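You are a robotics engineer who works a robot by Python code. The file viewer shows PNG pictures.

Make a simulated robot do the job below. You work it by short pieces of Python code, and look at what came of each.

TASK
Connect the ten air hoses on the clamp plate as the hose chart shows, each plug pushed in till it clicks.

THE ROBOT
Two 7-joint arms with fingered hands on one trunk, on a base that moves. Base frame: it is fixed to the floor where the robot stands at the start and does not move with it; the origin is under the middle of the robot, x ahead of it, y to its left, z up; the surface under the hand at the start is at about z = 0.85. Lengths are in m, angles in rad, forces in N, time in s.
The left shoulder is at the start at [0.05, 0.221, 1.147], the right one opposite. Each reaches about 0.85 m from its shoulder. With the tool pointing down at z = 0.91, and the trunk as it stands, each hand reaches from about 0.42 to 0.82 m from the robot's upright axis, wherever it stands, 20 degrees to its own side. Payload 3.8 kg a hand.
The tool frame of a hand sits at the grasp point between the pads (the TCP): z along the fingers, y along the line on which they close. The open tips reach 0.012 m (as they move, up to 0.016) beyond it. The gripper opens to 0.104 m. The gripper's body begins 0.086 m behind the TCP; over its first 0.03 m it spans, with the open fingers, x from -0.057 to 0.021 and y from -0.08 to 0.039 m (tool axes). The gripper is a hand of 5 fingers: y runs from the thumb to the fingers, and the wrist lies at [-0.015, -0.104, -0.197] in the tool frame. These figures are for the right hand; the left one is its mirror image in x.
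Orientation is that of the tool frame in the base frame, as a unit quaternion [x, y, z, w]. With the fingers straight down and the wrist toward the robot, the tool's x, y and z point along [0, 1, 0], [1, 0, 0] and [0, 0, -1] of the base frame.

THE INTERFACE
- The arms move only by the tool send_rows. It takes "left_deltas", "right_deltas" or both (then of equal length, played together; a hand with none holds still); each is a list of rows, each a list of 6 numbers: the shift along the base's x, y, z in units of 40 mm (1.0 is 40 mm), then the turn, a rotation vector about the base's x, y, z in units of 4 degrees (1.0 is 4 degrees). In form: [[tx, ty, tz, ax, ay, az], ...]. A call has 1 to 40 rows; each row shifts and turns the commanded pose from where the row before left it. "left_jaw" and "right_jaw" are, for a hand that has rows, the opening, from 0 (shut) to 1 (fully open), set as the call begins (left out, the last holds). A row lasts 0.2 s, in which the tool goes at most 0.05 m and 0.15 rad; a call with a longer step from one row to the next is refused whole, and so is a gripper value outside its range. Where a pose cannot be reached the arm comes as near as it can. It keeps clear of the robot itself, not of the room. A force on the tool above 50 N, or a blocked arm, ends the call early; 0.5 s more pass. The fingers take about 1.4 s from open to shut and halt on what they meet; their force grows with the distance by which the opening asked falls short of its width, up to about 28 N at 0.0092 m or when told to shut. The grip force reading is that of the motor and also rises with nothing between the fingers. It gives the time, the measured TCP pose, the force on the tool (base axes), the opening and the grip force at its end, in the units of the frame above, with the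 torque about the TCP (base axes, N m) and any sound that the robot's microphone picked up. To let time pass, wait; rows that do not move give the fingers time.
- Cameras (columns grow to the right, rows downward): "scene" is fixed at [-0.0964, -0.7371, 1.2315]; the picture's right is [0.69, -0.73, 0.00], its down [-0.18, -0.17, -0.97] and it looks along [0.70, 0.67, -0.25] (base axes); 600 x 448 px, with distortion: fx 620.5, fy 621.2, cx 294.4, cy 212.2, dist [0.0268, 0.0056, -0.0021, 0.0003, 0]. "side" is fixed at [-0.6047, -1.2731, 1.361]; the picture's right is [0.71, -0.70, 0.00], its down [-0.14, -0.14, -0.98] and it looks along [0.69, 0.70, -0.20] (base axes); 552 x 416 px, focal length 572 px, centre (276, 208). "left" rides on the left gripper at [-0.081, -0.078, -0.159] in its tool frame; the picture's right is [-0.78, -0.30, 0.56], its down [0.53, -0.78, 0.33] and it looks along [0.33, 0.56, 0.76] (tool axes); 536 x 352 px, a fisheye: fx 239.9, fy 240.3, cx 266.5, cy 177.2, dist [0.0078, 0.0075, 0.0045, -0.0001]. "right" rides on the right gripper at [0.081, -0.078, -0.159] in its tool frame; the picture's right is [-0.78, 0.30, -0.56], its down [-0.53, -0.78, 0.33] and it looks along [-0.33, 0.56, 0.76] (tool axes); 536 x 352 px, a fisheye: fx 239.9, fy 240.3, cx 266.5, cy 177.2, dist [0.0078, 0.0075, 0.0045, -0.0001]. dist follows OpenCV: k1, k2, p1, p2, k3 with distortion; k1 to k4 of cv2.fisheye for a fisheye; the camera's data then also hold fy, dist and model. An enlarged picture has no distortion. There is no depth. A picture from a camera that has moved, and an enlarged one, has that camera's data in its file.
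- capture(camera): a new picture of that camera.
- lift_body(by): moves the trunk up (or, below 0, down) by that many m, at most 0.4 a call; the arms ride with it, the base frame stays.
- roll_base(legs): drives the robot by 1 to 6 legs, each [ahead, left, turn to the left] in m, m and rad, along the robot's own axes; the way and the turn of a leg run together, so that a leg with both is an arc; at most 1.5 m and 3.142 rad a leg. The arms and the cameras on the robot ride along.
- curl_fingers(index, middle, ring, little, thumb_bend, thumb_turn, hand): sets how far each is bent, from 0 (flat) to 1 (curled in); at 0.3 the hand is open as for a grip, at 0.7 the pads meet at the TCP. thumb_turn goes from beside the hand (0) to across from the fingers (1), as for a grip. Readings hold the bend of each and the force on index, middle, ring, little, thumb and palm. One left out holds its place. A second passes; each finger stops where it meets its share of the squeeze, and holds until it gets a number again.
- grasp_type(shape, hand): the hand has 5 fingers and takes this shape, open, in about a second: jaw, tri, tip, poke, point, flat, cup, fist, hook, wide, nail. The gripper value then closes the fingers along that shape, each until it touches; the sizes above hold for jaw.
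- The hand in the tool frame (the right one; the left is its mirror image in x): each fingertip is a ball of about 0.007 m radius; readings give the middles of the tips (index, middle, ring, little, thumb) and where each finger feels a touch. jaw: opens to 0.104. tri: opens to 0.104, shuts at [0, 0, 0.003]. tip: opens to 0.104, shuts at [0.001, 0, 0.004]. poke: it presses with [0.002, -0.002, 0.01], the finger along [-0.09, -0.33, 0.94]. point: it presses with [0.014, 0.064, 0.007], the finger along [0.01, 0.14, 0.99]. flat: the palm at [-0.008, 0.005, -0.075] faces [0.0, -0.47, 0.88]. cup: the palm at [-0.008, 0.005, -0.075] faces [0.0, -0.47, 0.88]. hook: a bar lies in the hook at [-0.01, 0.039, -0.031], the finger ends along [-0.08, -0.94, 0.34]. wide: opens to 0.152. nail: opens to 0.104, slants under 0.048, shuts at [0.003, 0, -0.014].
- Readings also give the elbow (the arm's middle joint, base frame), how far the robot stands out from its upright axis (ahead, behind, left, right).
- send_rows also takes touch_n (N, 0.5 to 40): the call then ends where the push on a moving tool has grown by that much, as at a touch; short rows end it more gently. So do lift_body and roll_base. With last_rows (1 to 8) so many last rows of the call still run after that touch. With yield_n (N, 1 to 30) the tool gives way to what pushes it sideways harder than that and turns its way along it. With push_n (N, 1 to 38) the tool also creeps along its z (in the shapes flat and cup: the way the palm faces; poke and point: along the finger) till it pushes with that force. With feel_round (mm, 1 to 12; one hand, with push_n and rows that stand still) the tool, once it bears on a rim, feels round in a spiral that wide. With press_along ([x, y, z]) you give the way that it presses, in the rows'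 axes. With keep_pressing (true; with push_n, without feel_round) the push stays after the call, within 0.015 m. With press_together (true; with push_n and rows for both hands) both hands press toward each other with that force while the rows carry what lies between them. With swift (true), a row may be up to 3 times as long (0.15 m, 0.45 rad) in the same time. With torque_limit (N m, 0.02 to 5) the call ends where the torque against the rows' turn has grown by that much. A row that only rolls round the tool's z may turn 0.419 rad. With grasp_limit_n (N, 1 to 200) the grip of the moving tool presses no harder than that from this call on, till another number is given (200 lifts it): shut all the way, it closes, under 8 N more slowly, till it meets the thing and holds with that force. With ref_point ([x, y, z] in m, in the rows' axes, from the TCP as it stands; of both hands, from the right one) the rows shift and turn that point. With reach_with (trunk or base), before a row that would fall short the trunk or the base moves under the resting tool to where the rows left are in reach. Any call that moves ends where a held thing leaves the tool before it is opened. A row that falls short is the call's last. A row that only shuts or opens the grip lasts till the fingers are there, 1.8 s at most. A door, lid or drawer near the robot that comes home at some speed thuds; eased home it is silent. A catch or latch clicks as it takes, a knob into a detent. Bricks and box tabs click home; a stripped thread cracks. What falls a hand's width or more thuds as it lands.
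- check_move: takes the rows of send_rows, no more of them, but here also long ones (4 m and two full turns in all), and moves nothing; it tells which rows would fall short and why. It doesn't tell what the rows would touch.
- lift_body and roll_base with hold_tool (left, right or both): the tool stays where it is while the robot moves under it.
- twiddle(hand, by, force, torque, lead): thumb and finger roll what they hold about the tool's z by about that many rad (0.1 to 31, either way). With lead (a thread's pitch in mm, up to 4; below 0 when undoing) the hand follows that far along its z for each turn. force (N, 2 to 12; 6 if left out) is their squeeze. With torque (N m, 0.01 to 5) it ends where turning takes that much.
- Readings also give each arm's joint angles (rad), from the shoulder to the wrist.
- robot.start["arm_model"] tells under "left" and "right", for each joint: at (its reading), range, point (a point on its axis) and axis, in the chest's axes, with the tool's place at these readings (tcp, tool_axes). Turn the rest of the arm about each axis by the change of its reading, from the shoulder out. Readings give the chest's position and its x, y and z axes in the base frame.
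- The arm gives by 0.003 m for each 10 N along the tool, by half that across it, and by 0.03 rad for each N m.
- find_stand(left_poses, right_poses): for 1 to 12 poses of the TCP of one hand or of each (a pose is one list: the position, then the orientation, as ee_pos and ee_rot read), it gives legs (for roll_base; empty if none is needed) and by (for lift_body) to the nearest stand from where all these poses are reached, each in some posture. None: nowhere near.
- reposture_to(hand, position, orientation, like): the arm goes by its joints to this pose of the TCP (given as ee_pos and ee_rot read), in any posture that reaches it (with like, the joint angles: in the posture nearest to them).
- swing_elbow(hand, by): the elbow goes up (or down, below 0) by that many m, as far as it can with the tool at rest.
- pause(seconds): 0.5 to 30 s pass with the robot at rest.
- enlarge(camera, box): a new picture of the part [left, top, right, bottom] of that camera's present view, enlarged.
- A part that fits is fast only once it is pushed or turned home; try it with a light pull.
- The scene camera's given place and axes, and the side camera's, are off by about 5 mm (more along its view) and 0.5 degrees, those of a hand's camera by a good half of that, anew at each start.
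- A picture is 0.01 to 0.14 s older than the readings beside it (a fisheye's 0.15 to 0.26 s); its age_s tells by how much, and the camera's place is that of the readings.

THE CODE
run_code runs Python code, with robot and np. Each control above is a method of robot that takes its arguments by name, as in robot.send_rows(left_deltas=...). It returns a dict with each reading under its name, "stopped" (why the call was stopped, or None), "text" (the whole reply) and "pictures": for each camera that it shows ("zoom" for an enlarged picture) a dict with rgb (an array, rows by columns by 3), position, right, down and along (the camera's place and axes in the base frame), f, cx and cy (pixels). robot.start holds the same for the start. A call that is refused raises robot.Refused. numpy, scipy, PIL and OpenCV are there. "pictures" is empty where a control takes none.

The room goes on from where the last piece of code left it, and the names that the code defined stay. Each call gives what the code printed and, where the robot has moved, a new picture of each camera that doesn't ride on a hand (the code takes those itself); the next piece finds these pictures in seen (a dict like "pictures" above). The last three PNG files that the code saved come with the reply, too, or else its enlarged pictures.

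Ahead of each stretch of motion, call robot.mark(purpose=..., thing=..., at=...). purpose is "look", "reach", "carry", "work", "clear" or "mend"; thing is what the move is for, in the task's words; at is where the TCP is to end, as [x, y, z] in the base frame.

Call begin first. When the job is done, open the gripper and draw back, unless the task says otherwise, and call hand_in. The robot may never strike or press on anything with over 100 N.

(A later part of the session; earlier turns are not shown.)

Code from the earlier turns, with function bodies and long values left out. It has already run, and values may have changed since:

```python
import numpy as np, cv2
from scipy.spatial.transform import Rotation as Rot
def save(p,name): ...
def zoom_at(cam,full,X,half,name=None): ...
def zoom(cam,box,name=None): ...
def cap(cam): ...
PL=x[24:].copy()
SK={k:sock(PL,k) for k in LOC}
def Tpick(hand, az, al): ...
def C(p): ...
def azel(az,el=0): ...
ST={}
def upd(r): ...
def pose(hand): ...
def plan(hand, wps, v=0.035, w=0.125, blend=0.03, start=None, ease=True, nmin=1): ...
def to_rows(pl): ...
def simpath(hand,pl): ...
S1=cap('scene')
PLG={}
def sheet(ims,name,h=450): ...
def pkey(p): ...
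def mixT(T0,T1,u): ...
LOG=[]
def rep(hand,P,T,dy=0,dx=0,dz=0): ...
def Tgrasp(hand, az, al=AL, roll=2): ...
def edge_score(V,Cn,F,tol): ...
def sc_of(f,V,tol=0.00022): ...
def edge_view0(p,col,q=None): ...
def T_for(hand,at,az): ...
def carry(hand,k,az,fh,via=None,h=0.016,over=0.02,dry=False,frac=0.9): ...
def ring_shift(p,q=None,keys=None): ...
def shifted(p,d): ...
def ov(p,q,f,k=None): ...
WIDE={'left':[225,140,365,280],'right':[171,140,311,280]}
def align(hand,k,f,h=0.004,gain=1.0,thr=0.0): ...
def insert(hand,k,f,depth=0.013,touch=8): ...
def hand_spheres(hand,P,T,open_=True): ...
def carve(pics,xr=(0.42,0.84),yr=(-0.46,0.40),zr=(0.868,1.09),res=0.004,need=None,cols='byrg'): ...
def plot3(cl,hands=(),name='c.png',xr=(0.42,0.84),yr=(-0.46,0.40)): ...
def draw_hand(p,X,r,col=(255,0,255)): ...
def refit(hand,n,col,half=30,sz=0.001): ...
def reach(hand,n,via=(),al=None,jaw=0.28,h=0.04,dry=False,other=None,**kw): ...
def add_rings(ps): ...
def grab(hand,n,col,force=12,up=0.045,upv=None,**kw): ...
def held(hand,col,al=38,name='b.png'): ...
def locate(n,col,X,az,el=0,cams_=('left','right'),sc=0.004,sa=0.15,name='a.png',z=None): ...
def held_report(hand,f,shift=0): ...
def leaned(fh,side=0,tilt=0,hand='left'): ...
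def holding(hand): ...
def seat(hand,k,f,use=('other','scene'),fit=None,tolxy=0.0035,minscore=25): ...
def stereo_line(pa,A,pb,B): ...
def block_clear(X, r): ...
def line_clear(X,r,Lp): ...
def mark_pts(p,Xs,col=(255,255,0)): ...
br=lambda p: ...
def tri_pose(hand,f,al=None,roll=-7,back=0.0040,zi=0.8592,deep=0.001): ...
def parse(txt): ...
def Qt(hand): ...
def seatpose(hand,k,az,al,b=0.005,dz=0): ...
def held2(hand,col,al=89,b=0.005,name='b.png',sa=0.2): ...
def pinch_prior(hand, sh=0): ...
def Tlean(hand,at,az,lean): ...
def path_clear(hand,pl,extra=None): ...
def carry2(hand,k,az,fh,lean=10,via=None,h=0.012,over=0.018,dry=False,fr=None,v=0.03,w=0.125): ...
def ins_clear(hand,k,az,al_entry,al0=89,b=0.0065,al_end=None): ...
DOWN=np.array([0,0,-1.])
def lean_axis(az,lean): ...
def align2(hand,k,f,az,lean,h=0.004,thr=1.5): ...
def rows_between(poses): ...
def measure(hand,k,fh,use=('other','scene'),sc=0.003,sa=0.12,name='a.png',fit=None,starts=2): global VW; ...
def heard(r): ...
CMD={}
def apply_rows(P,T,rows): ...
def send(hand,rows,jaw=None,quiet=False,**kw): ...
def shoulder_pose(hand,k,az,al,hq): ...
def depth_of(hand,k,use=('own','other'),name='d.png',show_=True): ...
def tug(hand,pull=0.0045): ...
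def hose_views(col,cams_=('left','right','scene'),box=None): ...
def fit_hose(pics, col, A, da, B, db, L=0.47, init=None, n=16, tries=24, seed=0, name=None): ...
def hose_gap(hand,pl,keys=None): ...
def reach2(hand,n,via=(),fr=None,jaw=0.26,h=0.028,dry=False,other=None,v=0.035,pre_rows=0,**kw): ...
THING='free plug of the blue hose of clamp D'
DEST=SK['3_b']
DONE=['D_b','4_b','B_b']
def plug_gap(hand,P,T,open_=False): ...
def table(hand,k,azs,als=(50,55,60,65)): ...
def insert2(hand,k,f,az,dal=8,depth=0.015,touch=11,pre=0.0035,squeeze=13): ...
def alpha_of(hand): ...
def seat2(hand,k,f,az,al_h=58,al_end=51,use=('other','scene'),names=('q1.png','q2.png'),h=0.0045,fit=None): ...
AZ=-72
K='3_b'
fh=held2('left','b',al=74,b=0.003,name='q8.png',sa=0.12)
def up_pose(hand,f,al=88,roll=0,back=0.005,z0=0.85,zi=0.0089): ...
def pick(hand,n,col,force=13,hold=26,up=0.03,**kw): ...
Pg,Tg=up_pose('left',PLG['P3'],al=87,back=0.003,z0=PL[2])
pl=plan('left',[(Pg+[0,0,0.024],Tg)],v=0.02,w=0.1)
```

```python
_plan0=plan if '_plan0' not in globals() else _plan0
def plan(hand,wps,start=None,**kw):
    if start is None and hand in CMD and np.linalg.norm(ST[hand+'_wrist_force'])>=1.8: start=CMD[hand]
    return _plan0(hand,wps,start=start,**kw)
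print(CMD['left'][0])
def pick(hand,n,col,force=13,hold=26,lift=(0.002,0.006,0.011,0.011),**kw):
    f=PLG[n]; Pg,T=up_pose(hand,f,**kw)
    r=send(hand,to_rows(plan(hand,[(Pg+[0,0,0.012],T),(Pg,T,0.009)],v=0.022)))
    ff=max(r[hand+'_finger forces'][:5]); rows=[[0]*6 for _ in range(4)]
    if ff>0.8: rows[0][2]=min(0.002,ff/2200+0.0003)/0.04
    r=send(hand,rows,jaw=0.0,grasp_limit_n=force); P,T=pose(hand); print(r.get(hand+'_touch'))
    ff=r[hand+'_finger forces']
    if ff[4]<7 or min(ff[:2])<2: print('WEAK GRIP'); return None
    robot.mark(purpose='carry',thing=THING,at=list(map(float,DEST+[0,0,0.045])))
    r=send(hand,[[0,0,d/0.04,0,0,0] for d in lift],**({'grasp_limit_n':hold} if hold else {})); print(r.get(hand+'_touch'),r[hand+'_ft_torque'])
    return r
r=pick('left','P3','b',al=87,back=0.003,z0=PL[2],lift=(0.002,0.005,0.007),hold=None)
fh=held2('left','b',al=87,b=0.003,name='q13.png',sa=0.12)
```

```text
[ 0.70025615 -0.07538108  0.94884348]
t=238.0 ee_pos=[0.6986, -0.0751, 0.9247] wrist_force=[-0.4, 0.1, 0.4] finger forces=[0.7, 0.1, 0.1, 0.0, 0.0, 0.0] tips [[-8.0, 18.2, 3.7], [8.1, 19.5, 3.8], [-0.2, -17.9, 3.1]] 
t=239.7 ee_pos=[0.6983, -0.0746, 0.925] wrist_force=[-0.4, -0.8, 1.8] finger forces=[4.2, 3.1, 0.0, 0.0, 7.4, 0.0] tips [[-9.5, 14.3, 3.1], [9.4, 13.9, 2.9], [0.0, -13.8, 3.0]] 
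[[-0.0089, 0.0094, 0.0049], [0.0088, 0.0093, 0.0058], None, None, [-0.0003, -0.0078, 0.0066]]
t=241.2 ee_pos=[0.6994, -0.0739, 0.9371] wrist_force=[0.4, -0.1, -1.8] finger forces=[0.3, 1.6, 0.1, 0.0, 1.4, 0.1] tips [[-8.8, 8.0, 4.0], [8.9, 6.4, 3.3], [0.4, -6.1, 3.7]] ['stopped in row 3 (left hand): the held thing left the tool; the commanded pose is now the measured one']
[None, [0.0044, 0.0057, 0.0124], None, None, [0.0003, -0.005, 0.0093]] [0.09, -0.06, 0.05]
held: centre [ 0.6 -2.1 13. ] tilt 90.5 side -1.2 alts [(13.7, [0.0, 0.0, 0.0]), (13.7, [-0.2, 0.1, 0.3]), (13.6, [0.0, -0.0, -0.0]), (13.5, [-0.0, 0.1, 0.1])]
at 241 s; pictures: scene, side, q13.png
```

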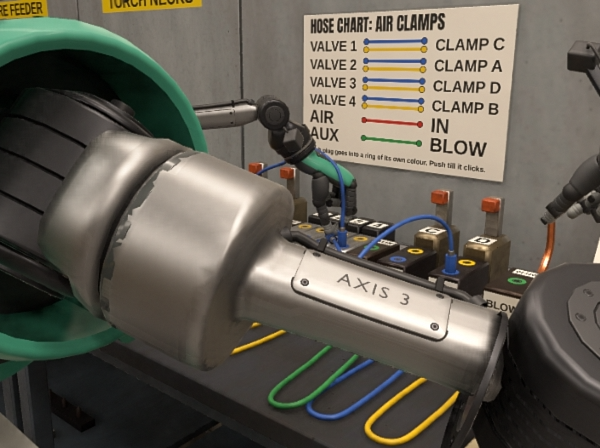

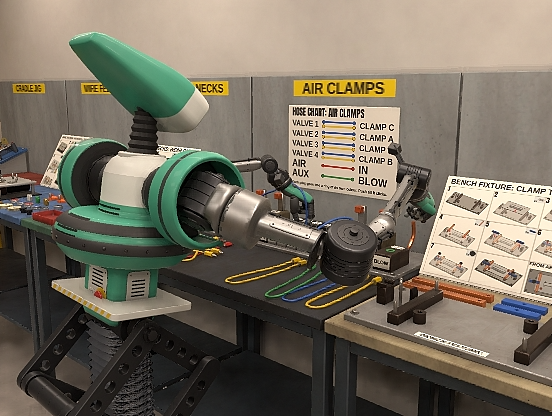

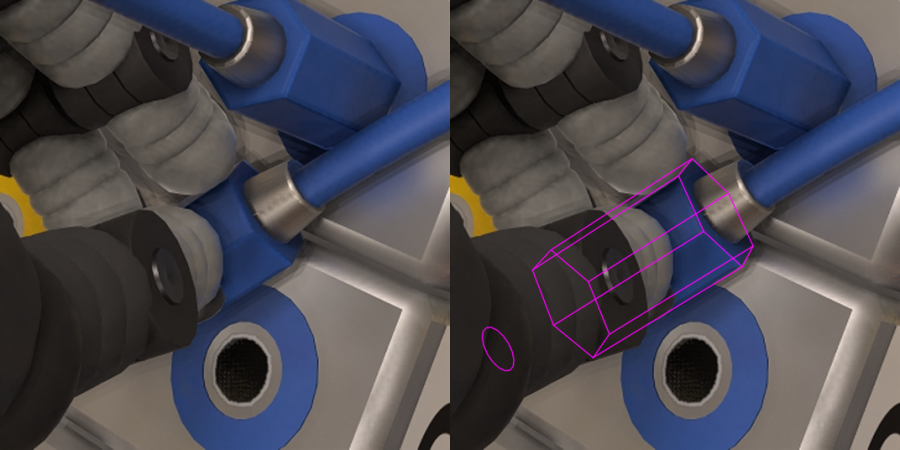

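```python
robot.mark(purpose='mend',thing=THING,at=list(map(float,pose('left')[0]+[0,0,0.004])))
r=send('left',[[0,0,0.004/0.04,0,0,0],[0]*6],jaw=0.22)
r=upd(robot.curl_fingers(hand='left',ring=0.76)); LOG.append(r['text'])
print(r['left_shape'],r['left_bend'],np.round(np.array(r['left_fingertips'])*1000,1).tolist(),r['left_finger forces'],r['left_wrist_force'],r['t'])
fo=C(cap('right')); a=zoom_at('right',fo,pose('left')[0],16); b=zoom('left',WIDE['left']); c=zoom_at('scene',C(S1),pose('left')[0],37); sheet([b,a,c],'r1.png',500)
```

```text
t=242.3 ee_pos=[0.6991, -0.0745, 0.939] wrist_force=[0.7, 0.4, -4.6] finger forces=[0.0, 0.0, 0.0, 0.0, 0.0, 0.0] tips [[-8.9, 18.8, 3.8], [8.6, 18.4, 4.1], [0.0, -19.0, 3.3]] 
fingers [0.61, 0.61, 0.89, 0.96, 0.61, 1.0] [[-8.9, 18.8, 3.8], [8.6, 18.4, 4.1], [26.1, -7.9, -44.3], [35.8, -8.5, -61.7], [0.0, -19.0, 3.3]] [0.0, 0.0, 0.0, 0.0, 0.0, 0.0] [0.1, -0.2, -4.3] 243.6
at 244 s; pictures: scene, side, r1.png
```

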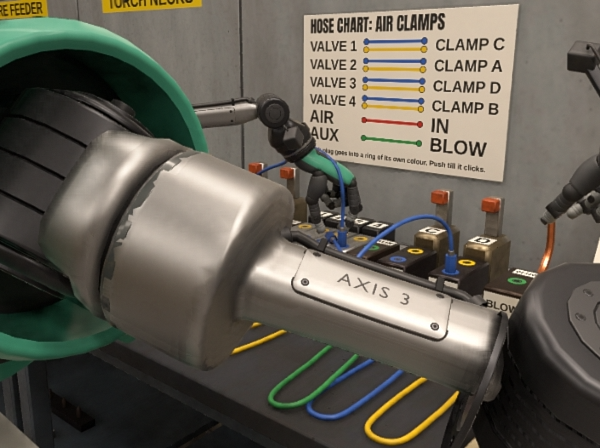

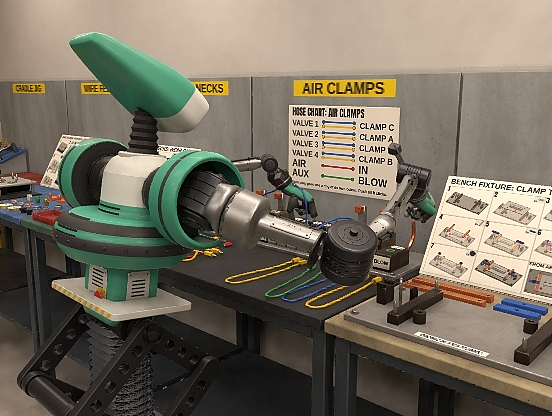

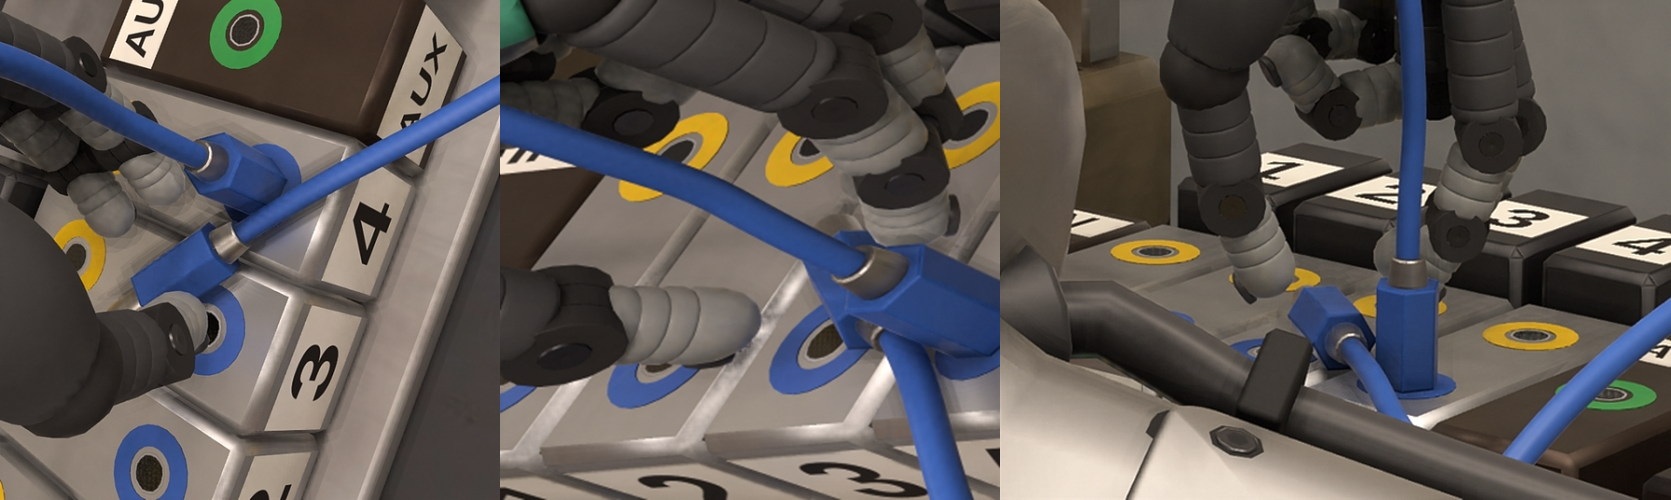

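```python
print(LOG[-1][:1500])
r=upd(robot.pause(seconds=0.5)); print(r['left_bend'],np.round(np.array(r['left_fingertips'])*1000,1).tolist(),r['left_wrist_force'],r['left_ft_torque'])
a=zoom('scene',[230,80,390,200]); b=zoom('side',[235,135,335,210]); sheet([a,b],'r2.png',560)
```

```text
t: 243.6
left_ee_pos: [0.6992, -0.0745, 0.9389]
left_ee_rot: [0.894, 0.448, 0.026, -0.018]
left_wrist_force: [0.1, -0.2, -4.3]
left_mean force: [0.13, 0.28, -4.27]
left_ft_torque: [0.1, -0.1, 0.03]
left_finger_gap: 0.0241
left_grip_force: 0.0
left_shape: fingers
left_bend: [0.61, 0.61, 0.89, 0.96, 0.61, 1.0]
left_finger forces: [0.0, 0.0, 0.0, 0.0, 0.0, 0.0]
left_fingertips: [[-0.0089, 0.0188, 0.0038], [0.0086, 0.0184, 0.0041], [0.0261, -0.0079, -0.0443], [0.0358, -0.0085, -0.0617], [0.0, -0.019, 0.0033]]
left_joint angles: [1.567, 0.513, -1.347, 1.169, 1.337, -1.023, -0.012]
left_elbow: [0.3377, 0.1597, 1.1158]
right_ee_pos: [0.6517, -0.4718, 1.0399]
right_ee_rot: [0.734, 0.561, 0.303, -0.234]
right_wrist_force: [-0.8, -0.6, 0.5]
right_mean force: [0.23, 0.06, 0.15]
right_ft_torque: [0.02, 0.0, -0.03]
right_finger_gap: 0.03
right_grip_force: 0.0
right_shape: tip
right_bend: [0.58, 0.93, 0.95, 0.96, 0.59, 1.0]
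right_finger forces: [0.0, 0.0, 0.0, 0.0, 0.0, 0.0]
right_fingertips: [[-0.0001, 0.0221, 0.0032], [-0.0082, -0.0038, -0.0479], [-0.0256, -0.0071, -0.0553], [-0.036, -0.0085, -0.0617], [-0.0003, -0.023, 0.0026]]
right_joint angles: [1.016, 1.07, -0.571, 1.571, 1.45, -0.972, 0.789]
right_elbow: [0.2053, -0.6497, 1.0667]
trunk travel left (down, up): [-0.225, 0.231]
robot x, y, heading: [0.0204, -0.1781, -0.002]
stands out: [0.734, 0.34, 0.413, 0.541]
chest position: [0.0309, -0.1774, 1.1513]
chest axes: [[0.9899, -0.0015, -0.1416], [0.0015, 1.0, 0.0], [0.1416, -0.0002, 0.
[0.61, 0.61, 0.87, 0.96, 0.61, 1.0] [[-8.9, 18.8, 3.8], [8.6, 18.4, 4.1], [25.5, -9.2, -40.1], [35.8, -8.5, -61.7], [0.0, -19.0, 3.3]] [0.0, -0.3, -3.4] [0.08, -0.06, 0.05]
at 244 s; pictures: scene, side, r2.png
```

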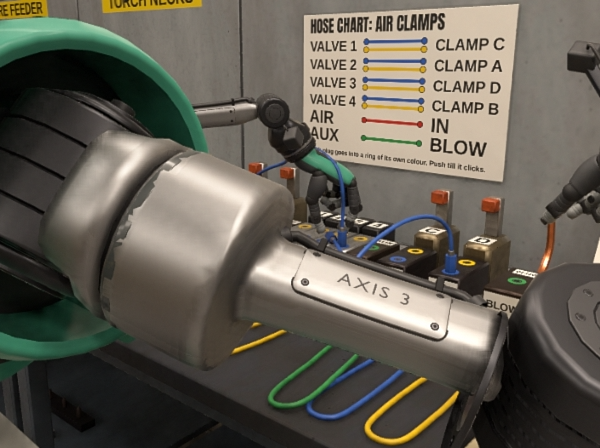

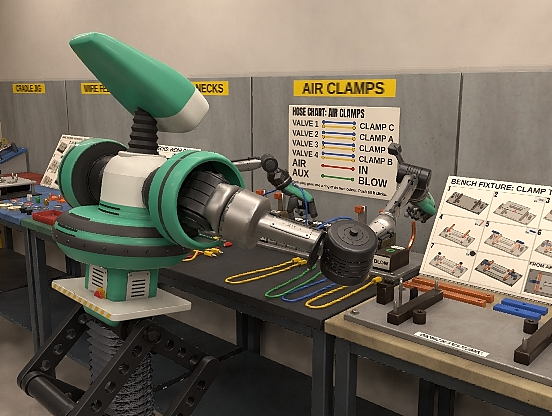

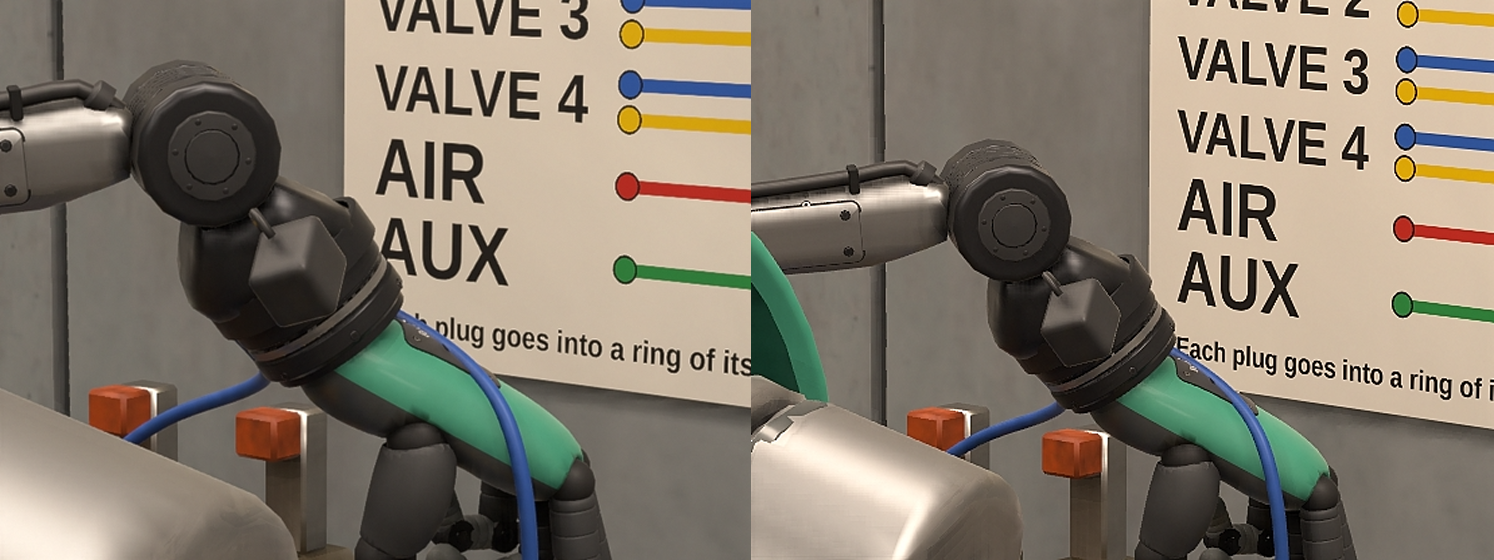

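```python
r=send('left',[[0,0,-0.002/0.04,0,0,0]]+[[0]*6]*13)
print(r['left_bend'],np.round(np.array(r['left_fingertips'])*1000,1).tolist())
f=locate('P3','b',PLG['P3']['c']*[1,1,0]+[0,0,0.9192],53,cams_=('left',),sc=0.003,sa=0.1,name='r3.png',z=0.0007)
print(CMD['left'][0],pose('left')[0])
```

```text
t=247.5 ee_pos=[0.7006, -0.0733, 0.9383] wrist_force=[0.8, 1.3, -2.7] finger forces=[0.1, 0.0, 0.0, 0.0, 0.1, 0.0] tips [[-8.9, 18.8, 3.8], [8.6, 18.4, 4.1], [0.0, -19.0, 3.3]] 
[0.61, 0.61, 0.79, 0.96, 0.61, 1.0] [[-8.9, 18.8, 3.8], [8.6, 18.4, 4.1], [24.8, -7.8, -17.8], [35.8, -8.5, -61.7], [0.0, -19.0, 3.3]]
P3 [ 0.6999 -0.0705  0.9188] az 55.5 el 0.7 roll 1 cost -44.7 
[(44.7, [0.0, 0.0, 0.0]), (44.6, [0.0, 0.0, -0.0]), (44.1, [0.0, 0.0, -0.0]), (5.0, [0.2, 0.1, 0.1])]
[ 0.6994 -0.0739  0.9391] [ 0.7006 -0.0733  0.9383]
at 247 s; pictures: scene, side, r3.png
```

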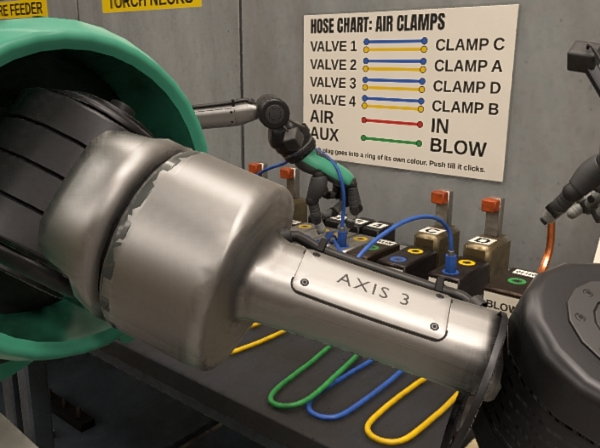

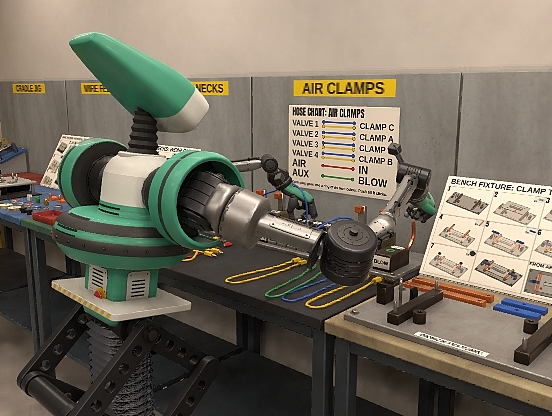

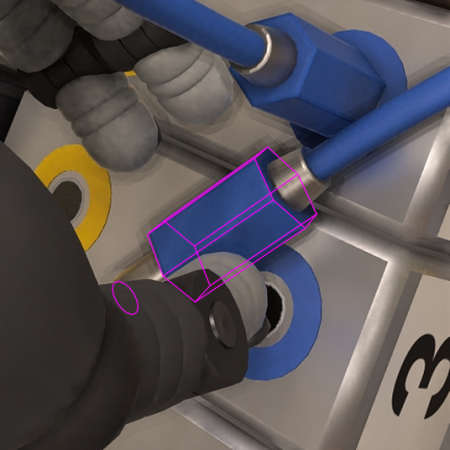

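```python
r=upd(robot.curl_fingers(hand='left',ring=0.72)); LOG.append(r['text'])
print(r['t'],r['left_bend'],np.round(np.array(r['left_fingertips'])*1000,1).tolist())
r=send('left',[[0]*6]*5); print(r['left_bend'],np.round(np.array(r['left_fingertips'])*1000,1).tolist())
fo=C(cap('right')); a=zoom_at('right',fo,pose('left')[0],16); c=zoom_at('scene',C(S1),pose('left')[0],37); sheet([a,c],'r4.png',500)
```

```text
248.8 [0.61, 0.61, 0.74, 0.96, 0.61, 1.0] [[-8.9, 18.8, 3.8], [8.6, 18.4, 4.1], [25.5, -0.3, -7.2], [35.8, -8.5, -61.7], [0.0, -19.0, 3.3]]
t=250.0 ee_pos=[0.7006, -0.0733, 0.9383] wrist_force=[-1.1, 0.4, -1.6] finger forces=[0.0, 0.1, 0.0, 0.1, 0.0, 0.0] tips [[-8.9, 18.8, 3.8], [8.6, 18.4, 4.1], [0.0, -19.0, 3.3]] 
[0.61, 0.61, 0.72, 0.96, 0.61, 1.0] [[-8.9, 18.8, 3.8], [8.6, 18.4, 4.1], [26.5, 3.3, -3.2], [35.8, -8.5, -61.7], [0.0, -19.0, 3.3]]
at 250 s; pictures: scene, side, r4.png
```

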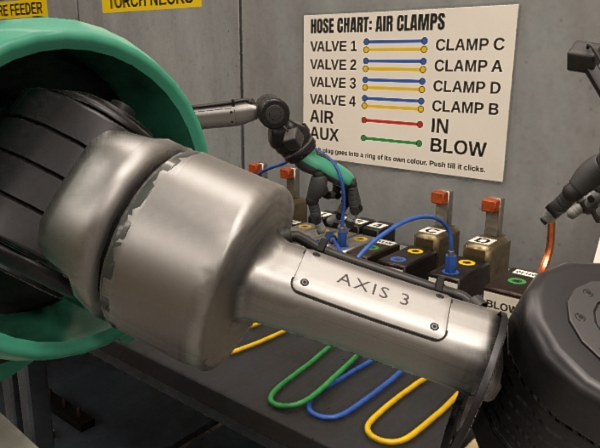

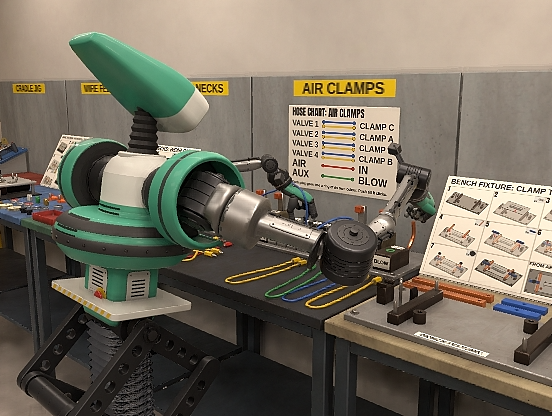

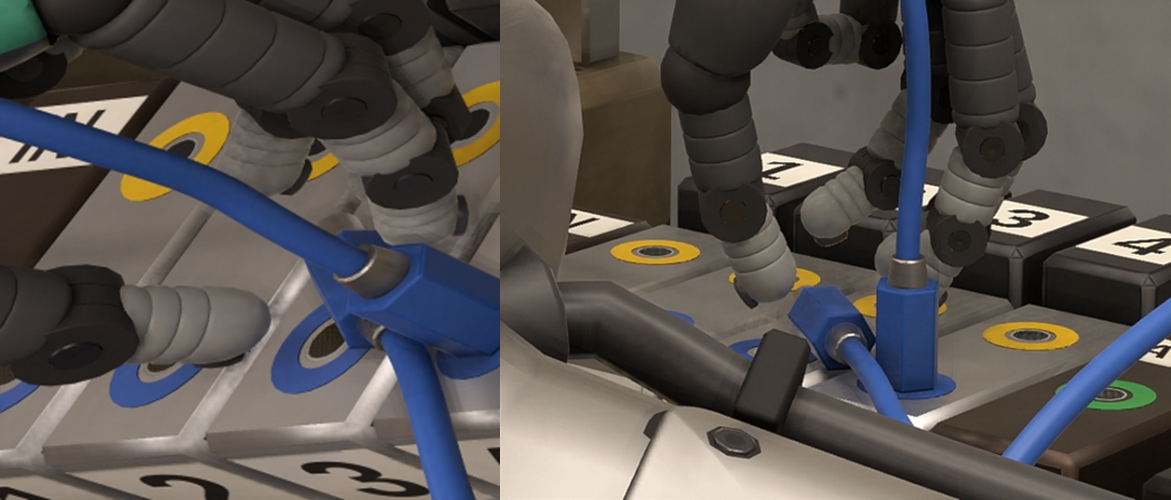

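```python
f=PLG['P3']; Tg=Tpick('left',f['az']+3,92); Q=np.r_[f['c'][:2],PL[2]+0.0102]-0.003*azel(f['az'])-0.0015*Tg[:,1]*[1,1,0]; Pg=Q-Tg@Qt('left'); print(Pg)
robot.mark(purpose='mend',thing=THING,at=list(map(float,Pg)))
r=send('left',to_rows(plan('left',[(Pg+[0,0,0.009],Tg),(Pg,Tg,0.005)],v=0.01,w=0.06,start=CMD['left']))); print(r.get('left_touch'))
fo=C(cap('right')); c=zoom_at('scene',C(S1),pose('left')[0],37)
f=locate('P3','b',PLG['P3']['c']+[0,0,0.002],55,el=-10,cams_=('left',),sc=0.002,sa=0.1,name='r5.png',z=0.001); save(c,'r6.png')
```

```text
[ 0.69736623 -0.0722955   0.92547547]
t=251.9 ee_pos=[0.6973, -0.0717, 0.9257] wrist_force=[0.1, -0.4, 1.7] finger forces=[0.0, 0.0, 1.6, 0.1, 0.0, 0.1] tips [[-8.9, 18.8, 3.8], [8.6, 18.4, 4.1], [0.0, -19.0, 3.3]] 
[None, None, [0.0231, 0.003, 0.003], None, None]
P3 [ 0.7016 -0.0697  0.9206] az 54.8 el -10.7 roll -1 cost -52.6 
[(52.6, [0.0, 0.0, 0.0]), (52.5, [-0.0, -0.0, 0.0]), (52.5, [-0.0, -0.0, 0.0]), (52.4, [-0.1, -0.0, 0.1])]
at 252 s; pictures: scene, side, r5.png, r6.png
```

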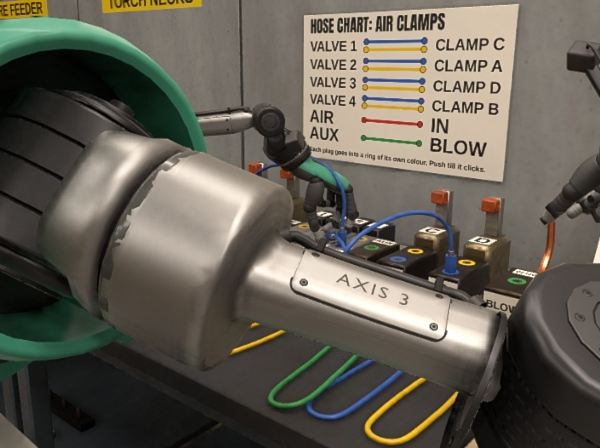

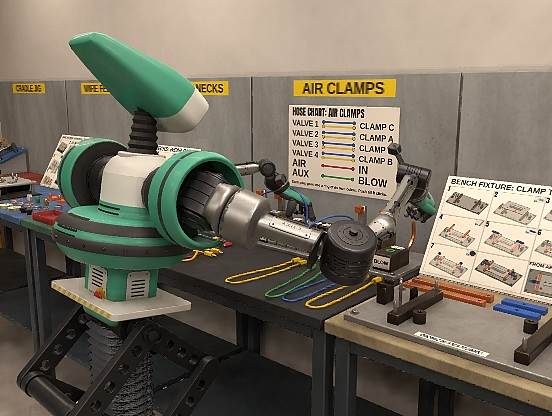

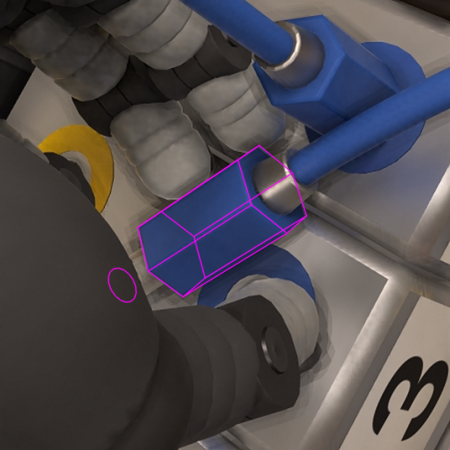

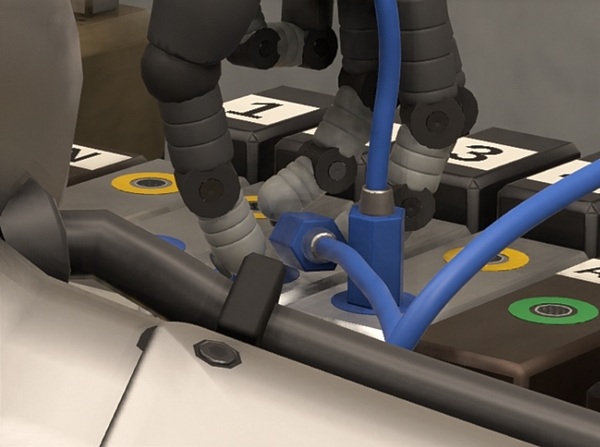

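```python
r=upd(robot.curl_fingers(hand='left',index=0.72,middle=0.72,thumb_bend=0.72)); LOG.append(r['text'])
print(r['t'],r['left_bend'],np.round(np.array(r['left_fingertips'])*1000,1).tolist(),r['left_finger forces'],r.get('left_touch'),r['left_wrist_force'],r['left_grip_force'])
fh=held2('left','b',al=82,b=0.004,name='r7.png',sa=0.12)
```

```text
253.7 [0.62, 0.61, 0.72, 0.96, 0.71, 1.0] [[-7.2, 16.2, 5.2], [13.0, 16.5, 5.1], [26.8, 3.6, -3.0], [35.8, -8.5, -61.7], [0.1, -10.0, 3.7]] [3.5, 6.3, 3.1, 0.0, 9.8, 0.0] [[-0.0078, 0.0117, 0.002], [0.0133, 0.0118, 0.0059], [0.0228, 0.0025, 0.0035], None, [0.0002, -0.0051, 0.0035]] [-0.9, -1.1, 2.5] 11.4
held: centre [4.2 4.3 4.1] tilt 80.1 side 0.8 alts [(33.7, [0.0, 0.0, 0.0]), (33.6, [-0.1, 0.0, 0.1]), (33.5, [0.2, 0.0, -0.2]), (33.4, [-0.1, 0.0, 0.1])]
at 254 s; pictures: scene, side, r7.png
```

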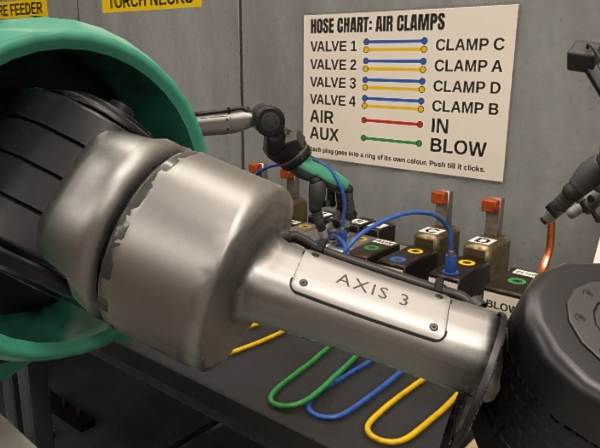

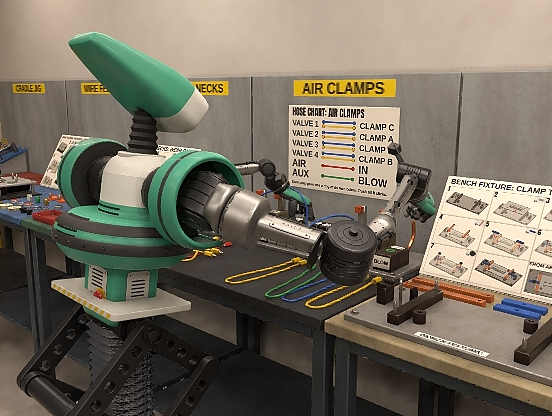

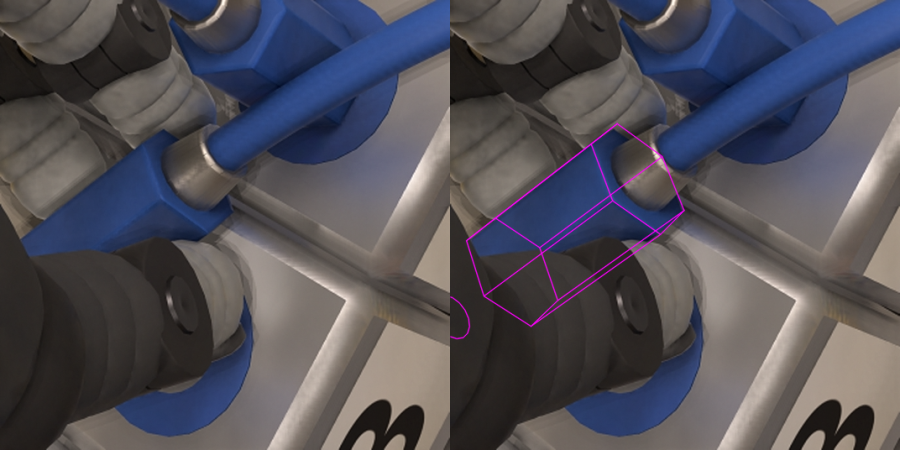

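```python
robot.mark(purpose='carry',thing=THING,at=list(map(float,DEST+[0,0,0.035])))
r=send('left',[[0,0,d/0.04,0,0,0] for d in(0.002,0.004,0.005,0.003)],jaw=0.0,grasp_limit_n=22)
print(r['left_shape'],r['left_bend'],np.round(np.array(r['left_fingertips'])*1000,1).tolist(),r.get('left_touch'),r['left_grip_force'])
fh=held2('left','b',al=80,b=0.004,name='r8.png',sa=0.12)
```

```text
t=255.8 ee_pos=[0.6976, -0.0723, 0.9388] wrist_force=[0.6, -0.4, -5.1] finger forces=[12.7, 11.1, 0.0, 0.0, 23.1, 0.1] tips [[-8.4, 14.6, 3.9], [9.5, 17.3, 4.1], [-2.1, -9.7, 3.8]] 
tri [0.64, 0.63, 1.0, 1.0, 0.71, 1.0] [[-8.4, 14.6, 3.9], [9.5, 17.3, 4.1], [24.3, -5.7, -64.6], [36.4, -5.7, -70.0], [-2.1, -9.7, 3.8]] [[-0.0082, 0.0113, 0.0009], [0.0103, 0.0123, 0.0043], None, None, [-0.0009, -0.0058, 0.0005]] 21.9
held: centre [3.6 5.1 2.2] tilt 78.0 side 0.0 alts [(31.8, [0.0, 0.0, 0.0]), (31.4, [-0.1, -0.0, 0.1]), (31.3, [-0.0, -0.0, 0.0]), (31.0, [-0.1, -0.0, 0.1])]
at 256 s; pictures: scene, side, r8.png
```

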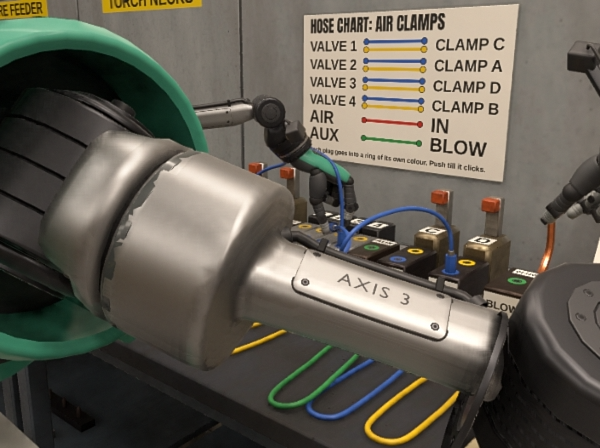

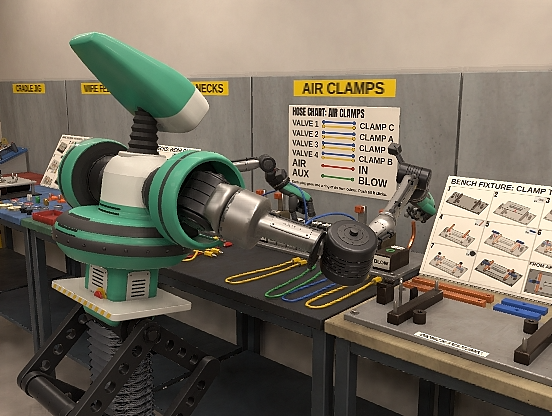

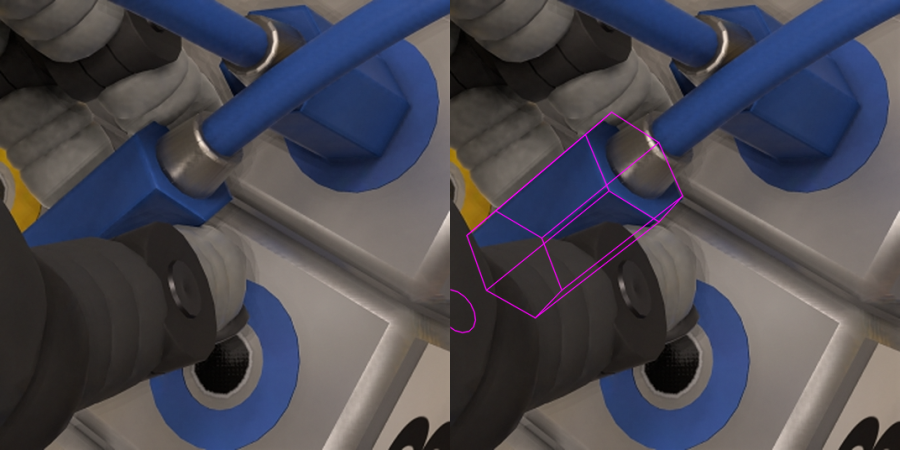

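```python
def carry2(hand,k,az,fh,lean=10,via=None,h=0.012,over=0.018,dry=False,fr=None,v=0.03,w=0.125,**kw):
    P,T=pose(hand); Tt=Tlean(hand,fh['at'],az,lean); tipt=fh['ct']+0.027*fh['at']; Pt=SK[k]+[0,0,h]-Tt@tipt
    if via is None: via=[(0.35*Pt+0.65*P)*[1,1,0]+[0,0,Pt[2]+over-0.01]]
    via=[np.array(v_) for v_ in via]+[Pt+[0,0,over]]
    L=np.cumsum([np.linalg.norm(b-a) for a,b in zip([P]+via[:-1],via)]); fr=list(L/L[-1]) if fr is None else list(fr)+[1]
    wps=[(v_,mixT(T,Tt,l)) for v_,l in zip(via,fr)]+[(Pt,Tt,0.015)]
    pl=plan(hand,wps,v=v,w=w); rows=to_rows(pl)
    if dry:
        o=simpath(hand,pl); print(len(rows),'turn',np.round(np.degrees(Rot.from_matrix(Tt@T.T).as_rotvec())),'q',np.round(o[-1][0],2),'elbow',np.round(o[-1][-1][3],2),'err',round(max(x[1] for x in o),4))
        print('blocks',path_clear(hand,pl)); print('plugs',[int(1000*plug_gap(hand,p_,t_)) for p_,t_ in pl[0]]); print('tip path',np.round([p_+t_@tipt for p_,t_ in pl[0]][::2],3).tolist()); return pl
    robot.mark(purpose='carry',thing=THING,at=list(map(float,Pt)))
    return send(hand,rows,**kw)
fh['ct']=np.array([0.003,0.0035,0.001])
pl=carry2('left',K,AZ,fh,lean=20,via=[],h=0.008,over=0.006,dry=True)
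tipt=fh['ct']+0.027*fh['at']; assert min((p_+t_@tipt)[2] for p_,t_ in pl[0])>PL[2]+0.006
r=carry2('left',K,AZ,fh,lean=20,via=[],h=0.008,over=0.006,touch_n=9); print(r.get('left_touch'),r['left_ft_torque'])
if not r['stopped']:
    f=measure('left',K,fh,use=('other','scene'),name='r9.png',sa=0.15)
    f,ok=seat2('left',K,f,AZ,names=('r10.png','r11.png')); print(ok)
```

```text
13 turn [-57.   7.  45.] q [ 1.13  0.83 -1.08  1.58  0.96 -0.49  1.47] elbow [0.26 0.24 1.04] err 0.0001
blocks [18, 19, 20, 21, 22, 24, 25, 27, 28, 24, 19, 14, 11]
plugs [4, 4, 6, 8, 10, 12, 13, 14, 16, 17, 18, 17, 16]
tip path [[0.715, -0.049, 0.932], [0.711, -0.048, 0.93], [0.705, -0.049, 0.928], [0.7, -0.051, 0.926], [0.696, -0.054, 0.926], [0.692, -0.058, 0.925], [0.69, -0.059, 0.92]]
t=258.8 ee_pos=[0.6886, -0.0708, 0.9496] wrist_force=[-0.9, -0.9, 0.3] finger forces=[10.9, 11.2, 0.1, 0.0, 22.2, 0.0] tips [[-8.4, 14.6, 3.9], [9.5, 17.3, 4.1], [-2.3, -8.2, 4.4]] 
[[-0.0077, 0.0112, 0.0013], [0.0096, 0.0121, 0.0033], None, None, [-0.0007, -0.0049, -0.0001]] [0.03, -0.03, -0.05]
held: centre [3.4 1.9 2.4] tilt 77.5 side -0.3 alts [(-20.3, [0.0, 0.0, 0.0]), (-20.9, [0.0, -0.0, 0.0])]
own shift [-1.  -1.3] 491 other [ 1.1 -2.1] 555 | tip - socket (mm) [-1.9 -1.6  8.3] lean (deg) [-6.3 17.7]
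UNSURE
False
at 259 s; pictures: scene, side, r9.png
```

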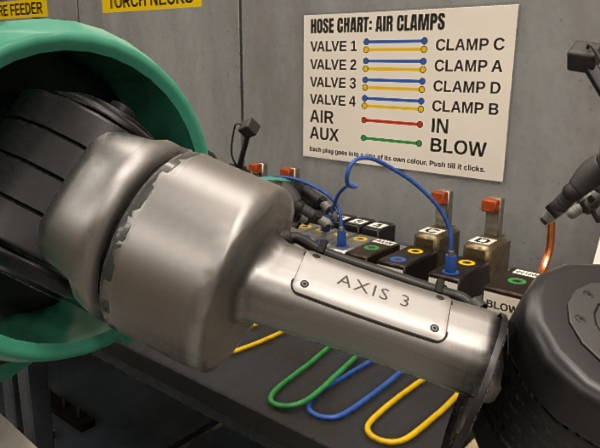

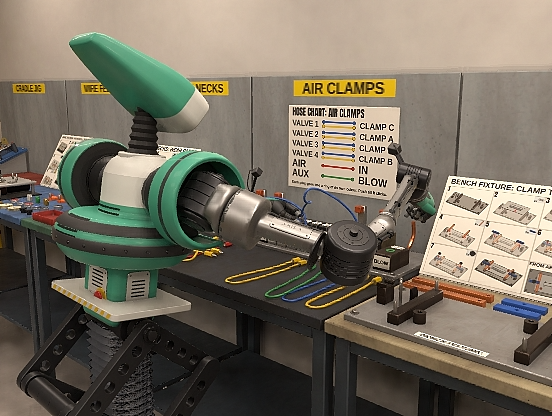

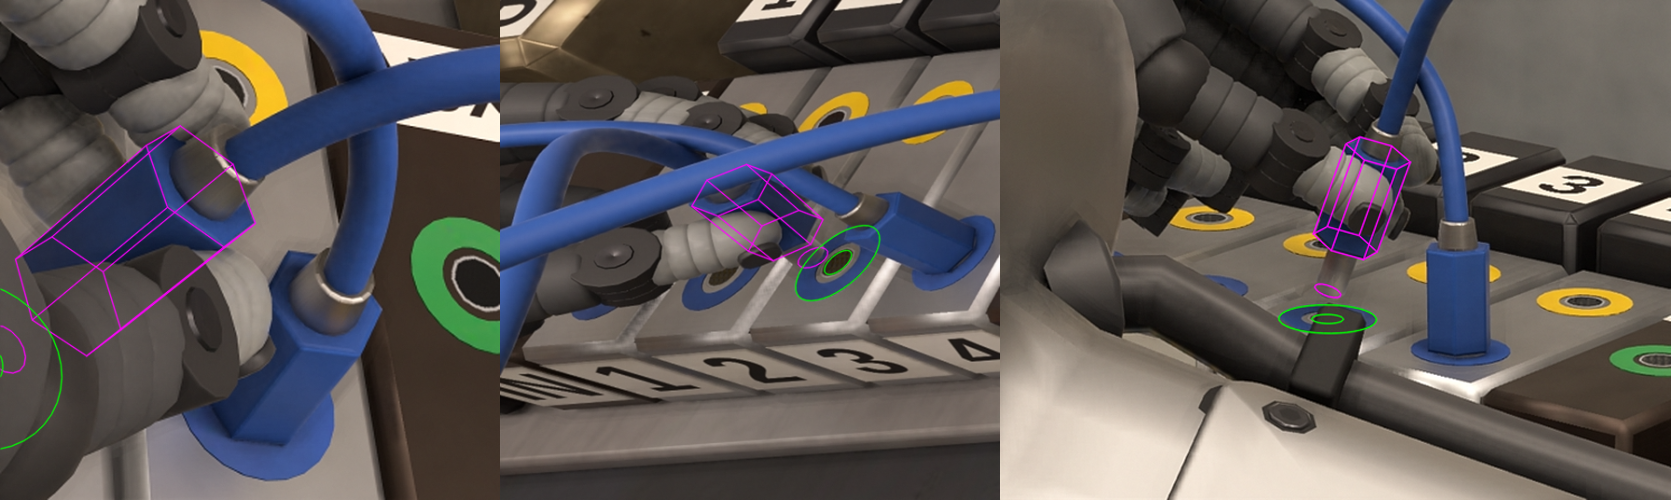

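```python
def seat2(hand,k,f,az,al_h=58,al_end=51,use=('other','scene'),names=('q1.png','q2.png'),h=0.0045,fit=None,ms=20):
    if f['score']<ms or not holding(hand): print('UNSURE'); return f,False
    lean=float(np.clip(f['tilt']-al_h,0,36)); P2,T2,tg=align2(hand,k,f,az,lean,h=h,thr=5)
    if np.linalg.norm((tg-f['tip'])[:2])>0.005 or f['tip'][2]-tg[2]>0.006 or not np.allclose(T2,pose(hand)[1],atol=1e-3):
        r=send(hand,to_rows(plan(hand,[(P2,T2)],w=0.09,v=0.012)))
        if r['stopped']: return f,False
        f=measure(hand,k,f,use=use,name=names[0],sc=0.002,sa=0.09,fit=fit)
    e=f['tip']-tg; print('off',np.round(e*1000,1))
    if f['score']<ms or np.linalg.norm(e[:2])>0.0052 or not holding(hand) or f['tip'][2]<SK[k][2]-0.001: print('NOT INSERTED'); return f,False
    r=insert2(hand,k,f,az,dal=max(0,alpha_of(hand)-al_end)); print(r.get(hand+'_touch'))
    g=dict(f); g['at']=pose(hand)[1].T@DOWN; g['ct']=f['ct']+((f['ct']-Qt(hand))@f['at'])*(g['at']-f['at'])
    return measure(hand,k,g,use=use,name=names[1],sc=0.003,sa=0.1,fit=fit),True
f=measure('left',K,f,use=('scene',),name='r12.png',sc=0.002,sa=0.06)
print(f['score'])
if abs(f['tilt']-78)<10 and np.linalg.norm(f['ct']-[0.0034,0.0025,0.002])<0.004:
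    f,ok=seat2('left',K,f,AZ,use=('scene',),names=('r10.png','r11.png'),ms=-5); print(ok)
```

```text
held: centre [3.8 2.3 2.5] tilt 78.5 side 0.2 alts [(47.7, [0.0, 0.0, 0.0]), (46.6, [0.1, -0.0, 0.0])]
own shift [-0.8 -1.1] 475 | tip - socket (mm) [-1.7 -1.1  8.1] lean (deg) [-6.1 18.8]
47.65840371544643
off [-2.4  0.9  3.6]
t=262.7 ee_pos=[0.6881, -0.0573, 0.9283] wrist_force=[0.0, -0.5, 0.4] finger forces=[0.0, 0.9, 0.4, 0.0, 0.1, 0.0] tips [[-8.3, 9.8, 4.2], [9.6, 7.3, 1.1], [-2.7, 2.9, 0.0]] 
[None, [0.0111, 0.0225, -0.0172], [0.0265, 0.0186, -0.0304], None, None]
held: centre [ 0.3 -0.9  2. ] tilt 48.3 side 6.6 alts [(-17.3, [0.0, 0.0, 0.0]), (-17.8, [-1.3, 0.3, -0.3])]
own shift [-0.1 -1.2] 560 | tip - socket (mm) [  0.7   1.6 -11.7] lean (deg) [ 7.1 -0.1]
True
at 263 s; pictures: scene, side, r12.png, r11.png
```

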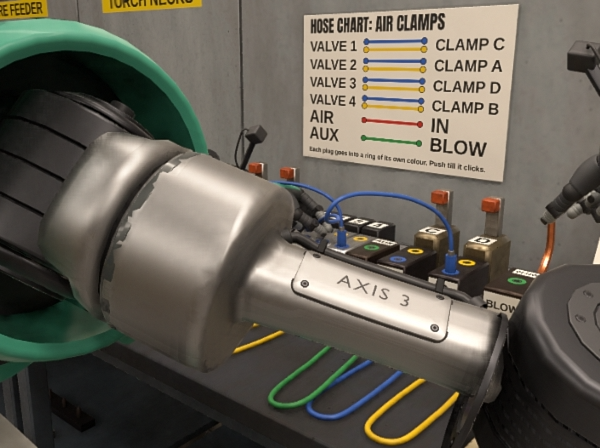

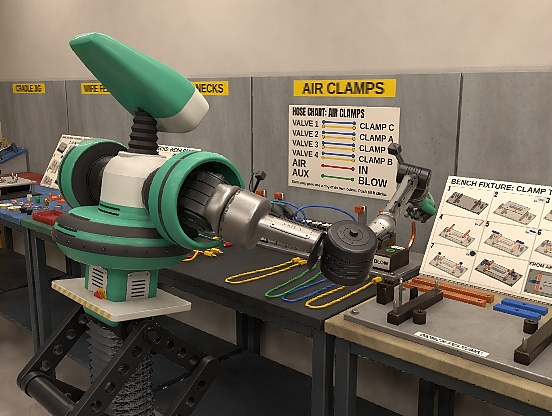

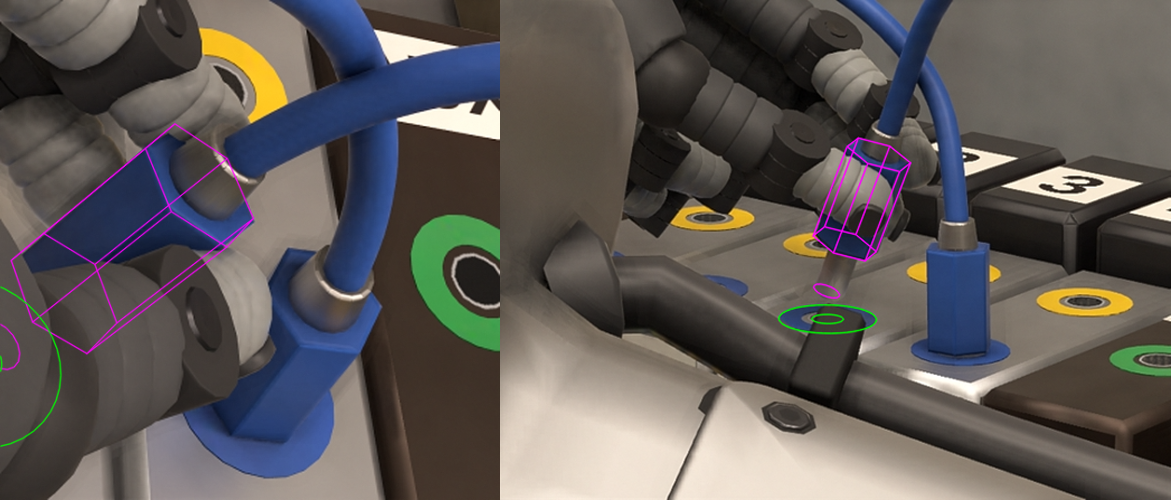

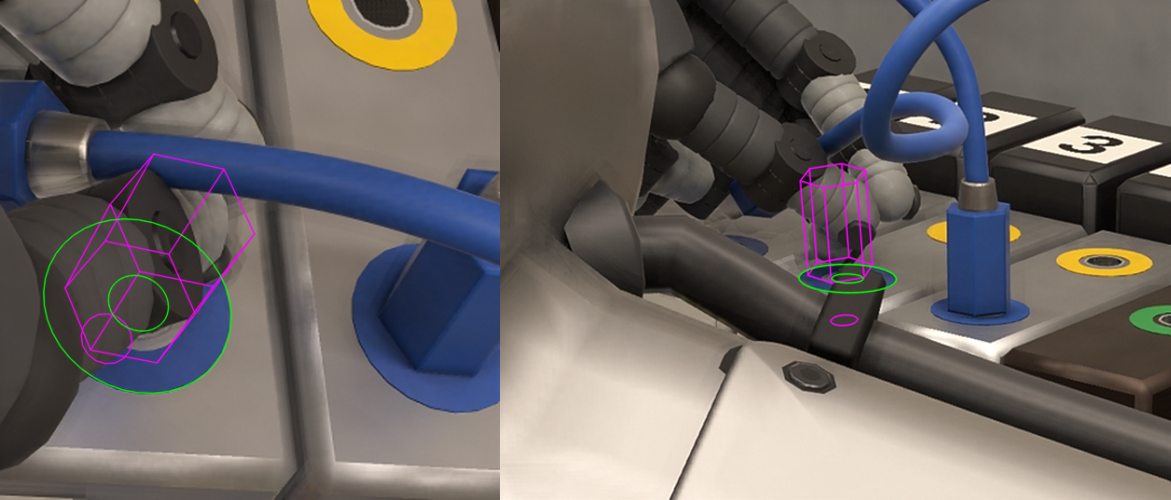

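```python
pL=cap('left'); fo=C(cap('right')); a=zoom_at('right',fo,pose('left')[0]+[0,0.02,0.01],24); b=zoom('left',[200,150,330,280]); c=zoom('scene',[285,170,385,245])
sheet([b,a,c],'s1.png',520); sheet([pL,cap('right')],'s2.png',480)
print(pose('left')[0],CMD['left'][0],alpha_of('left'),ST['left_bend'])
```

```text
[ 0.6881 -0.0573  0.9283] [ 0.68796906 -0.05895916  0.92940433] 50.62185593368238 [0.67, 0.7, 1.0, 1.0, 0.7, 1.0]
at 263 s; pictures: s1.png, s2.png
```

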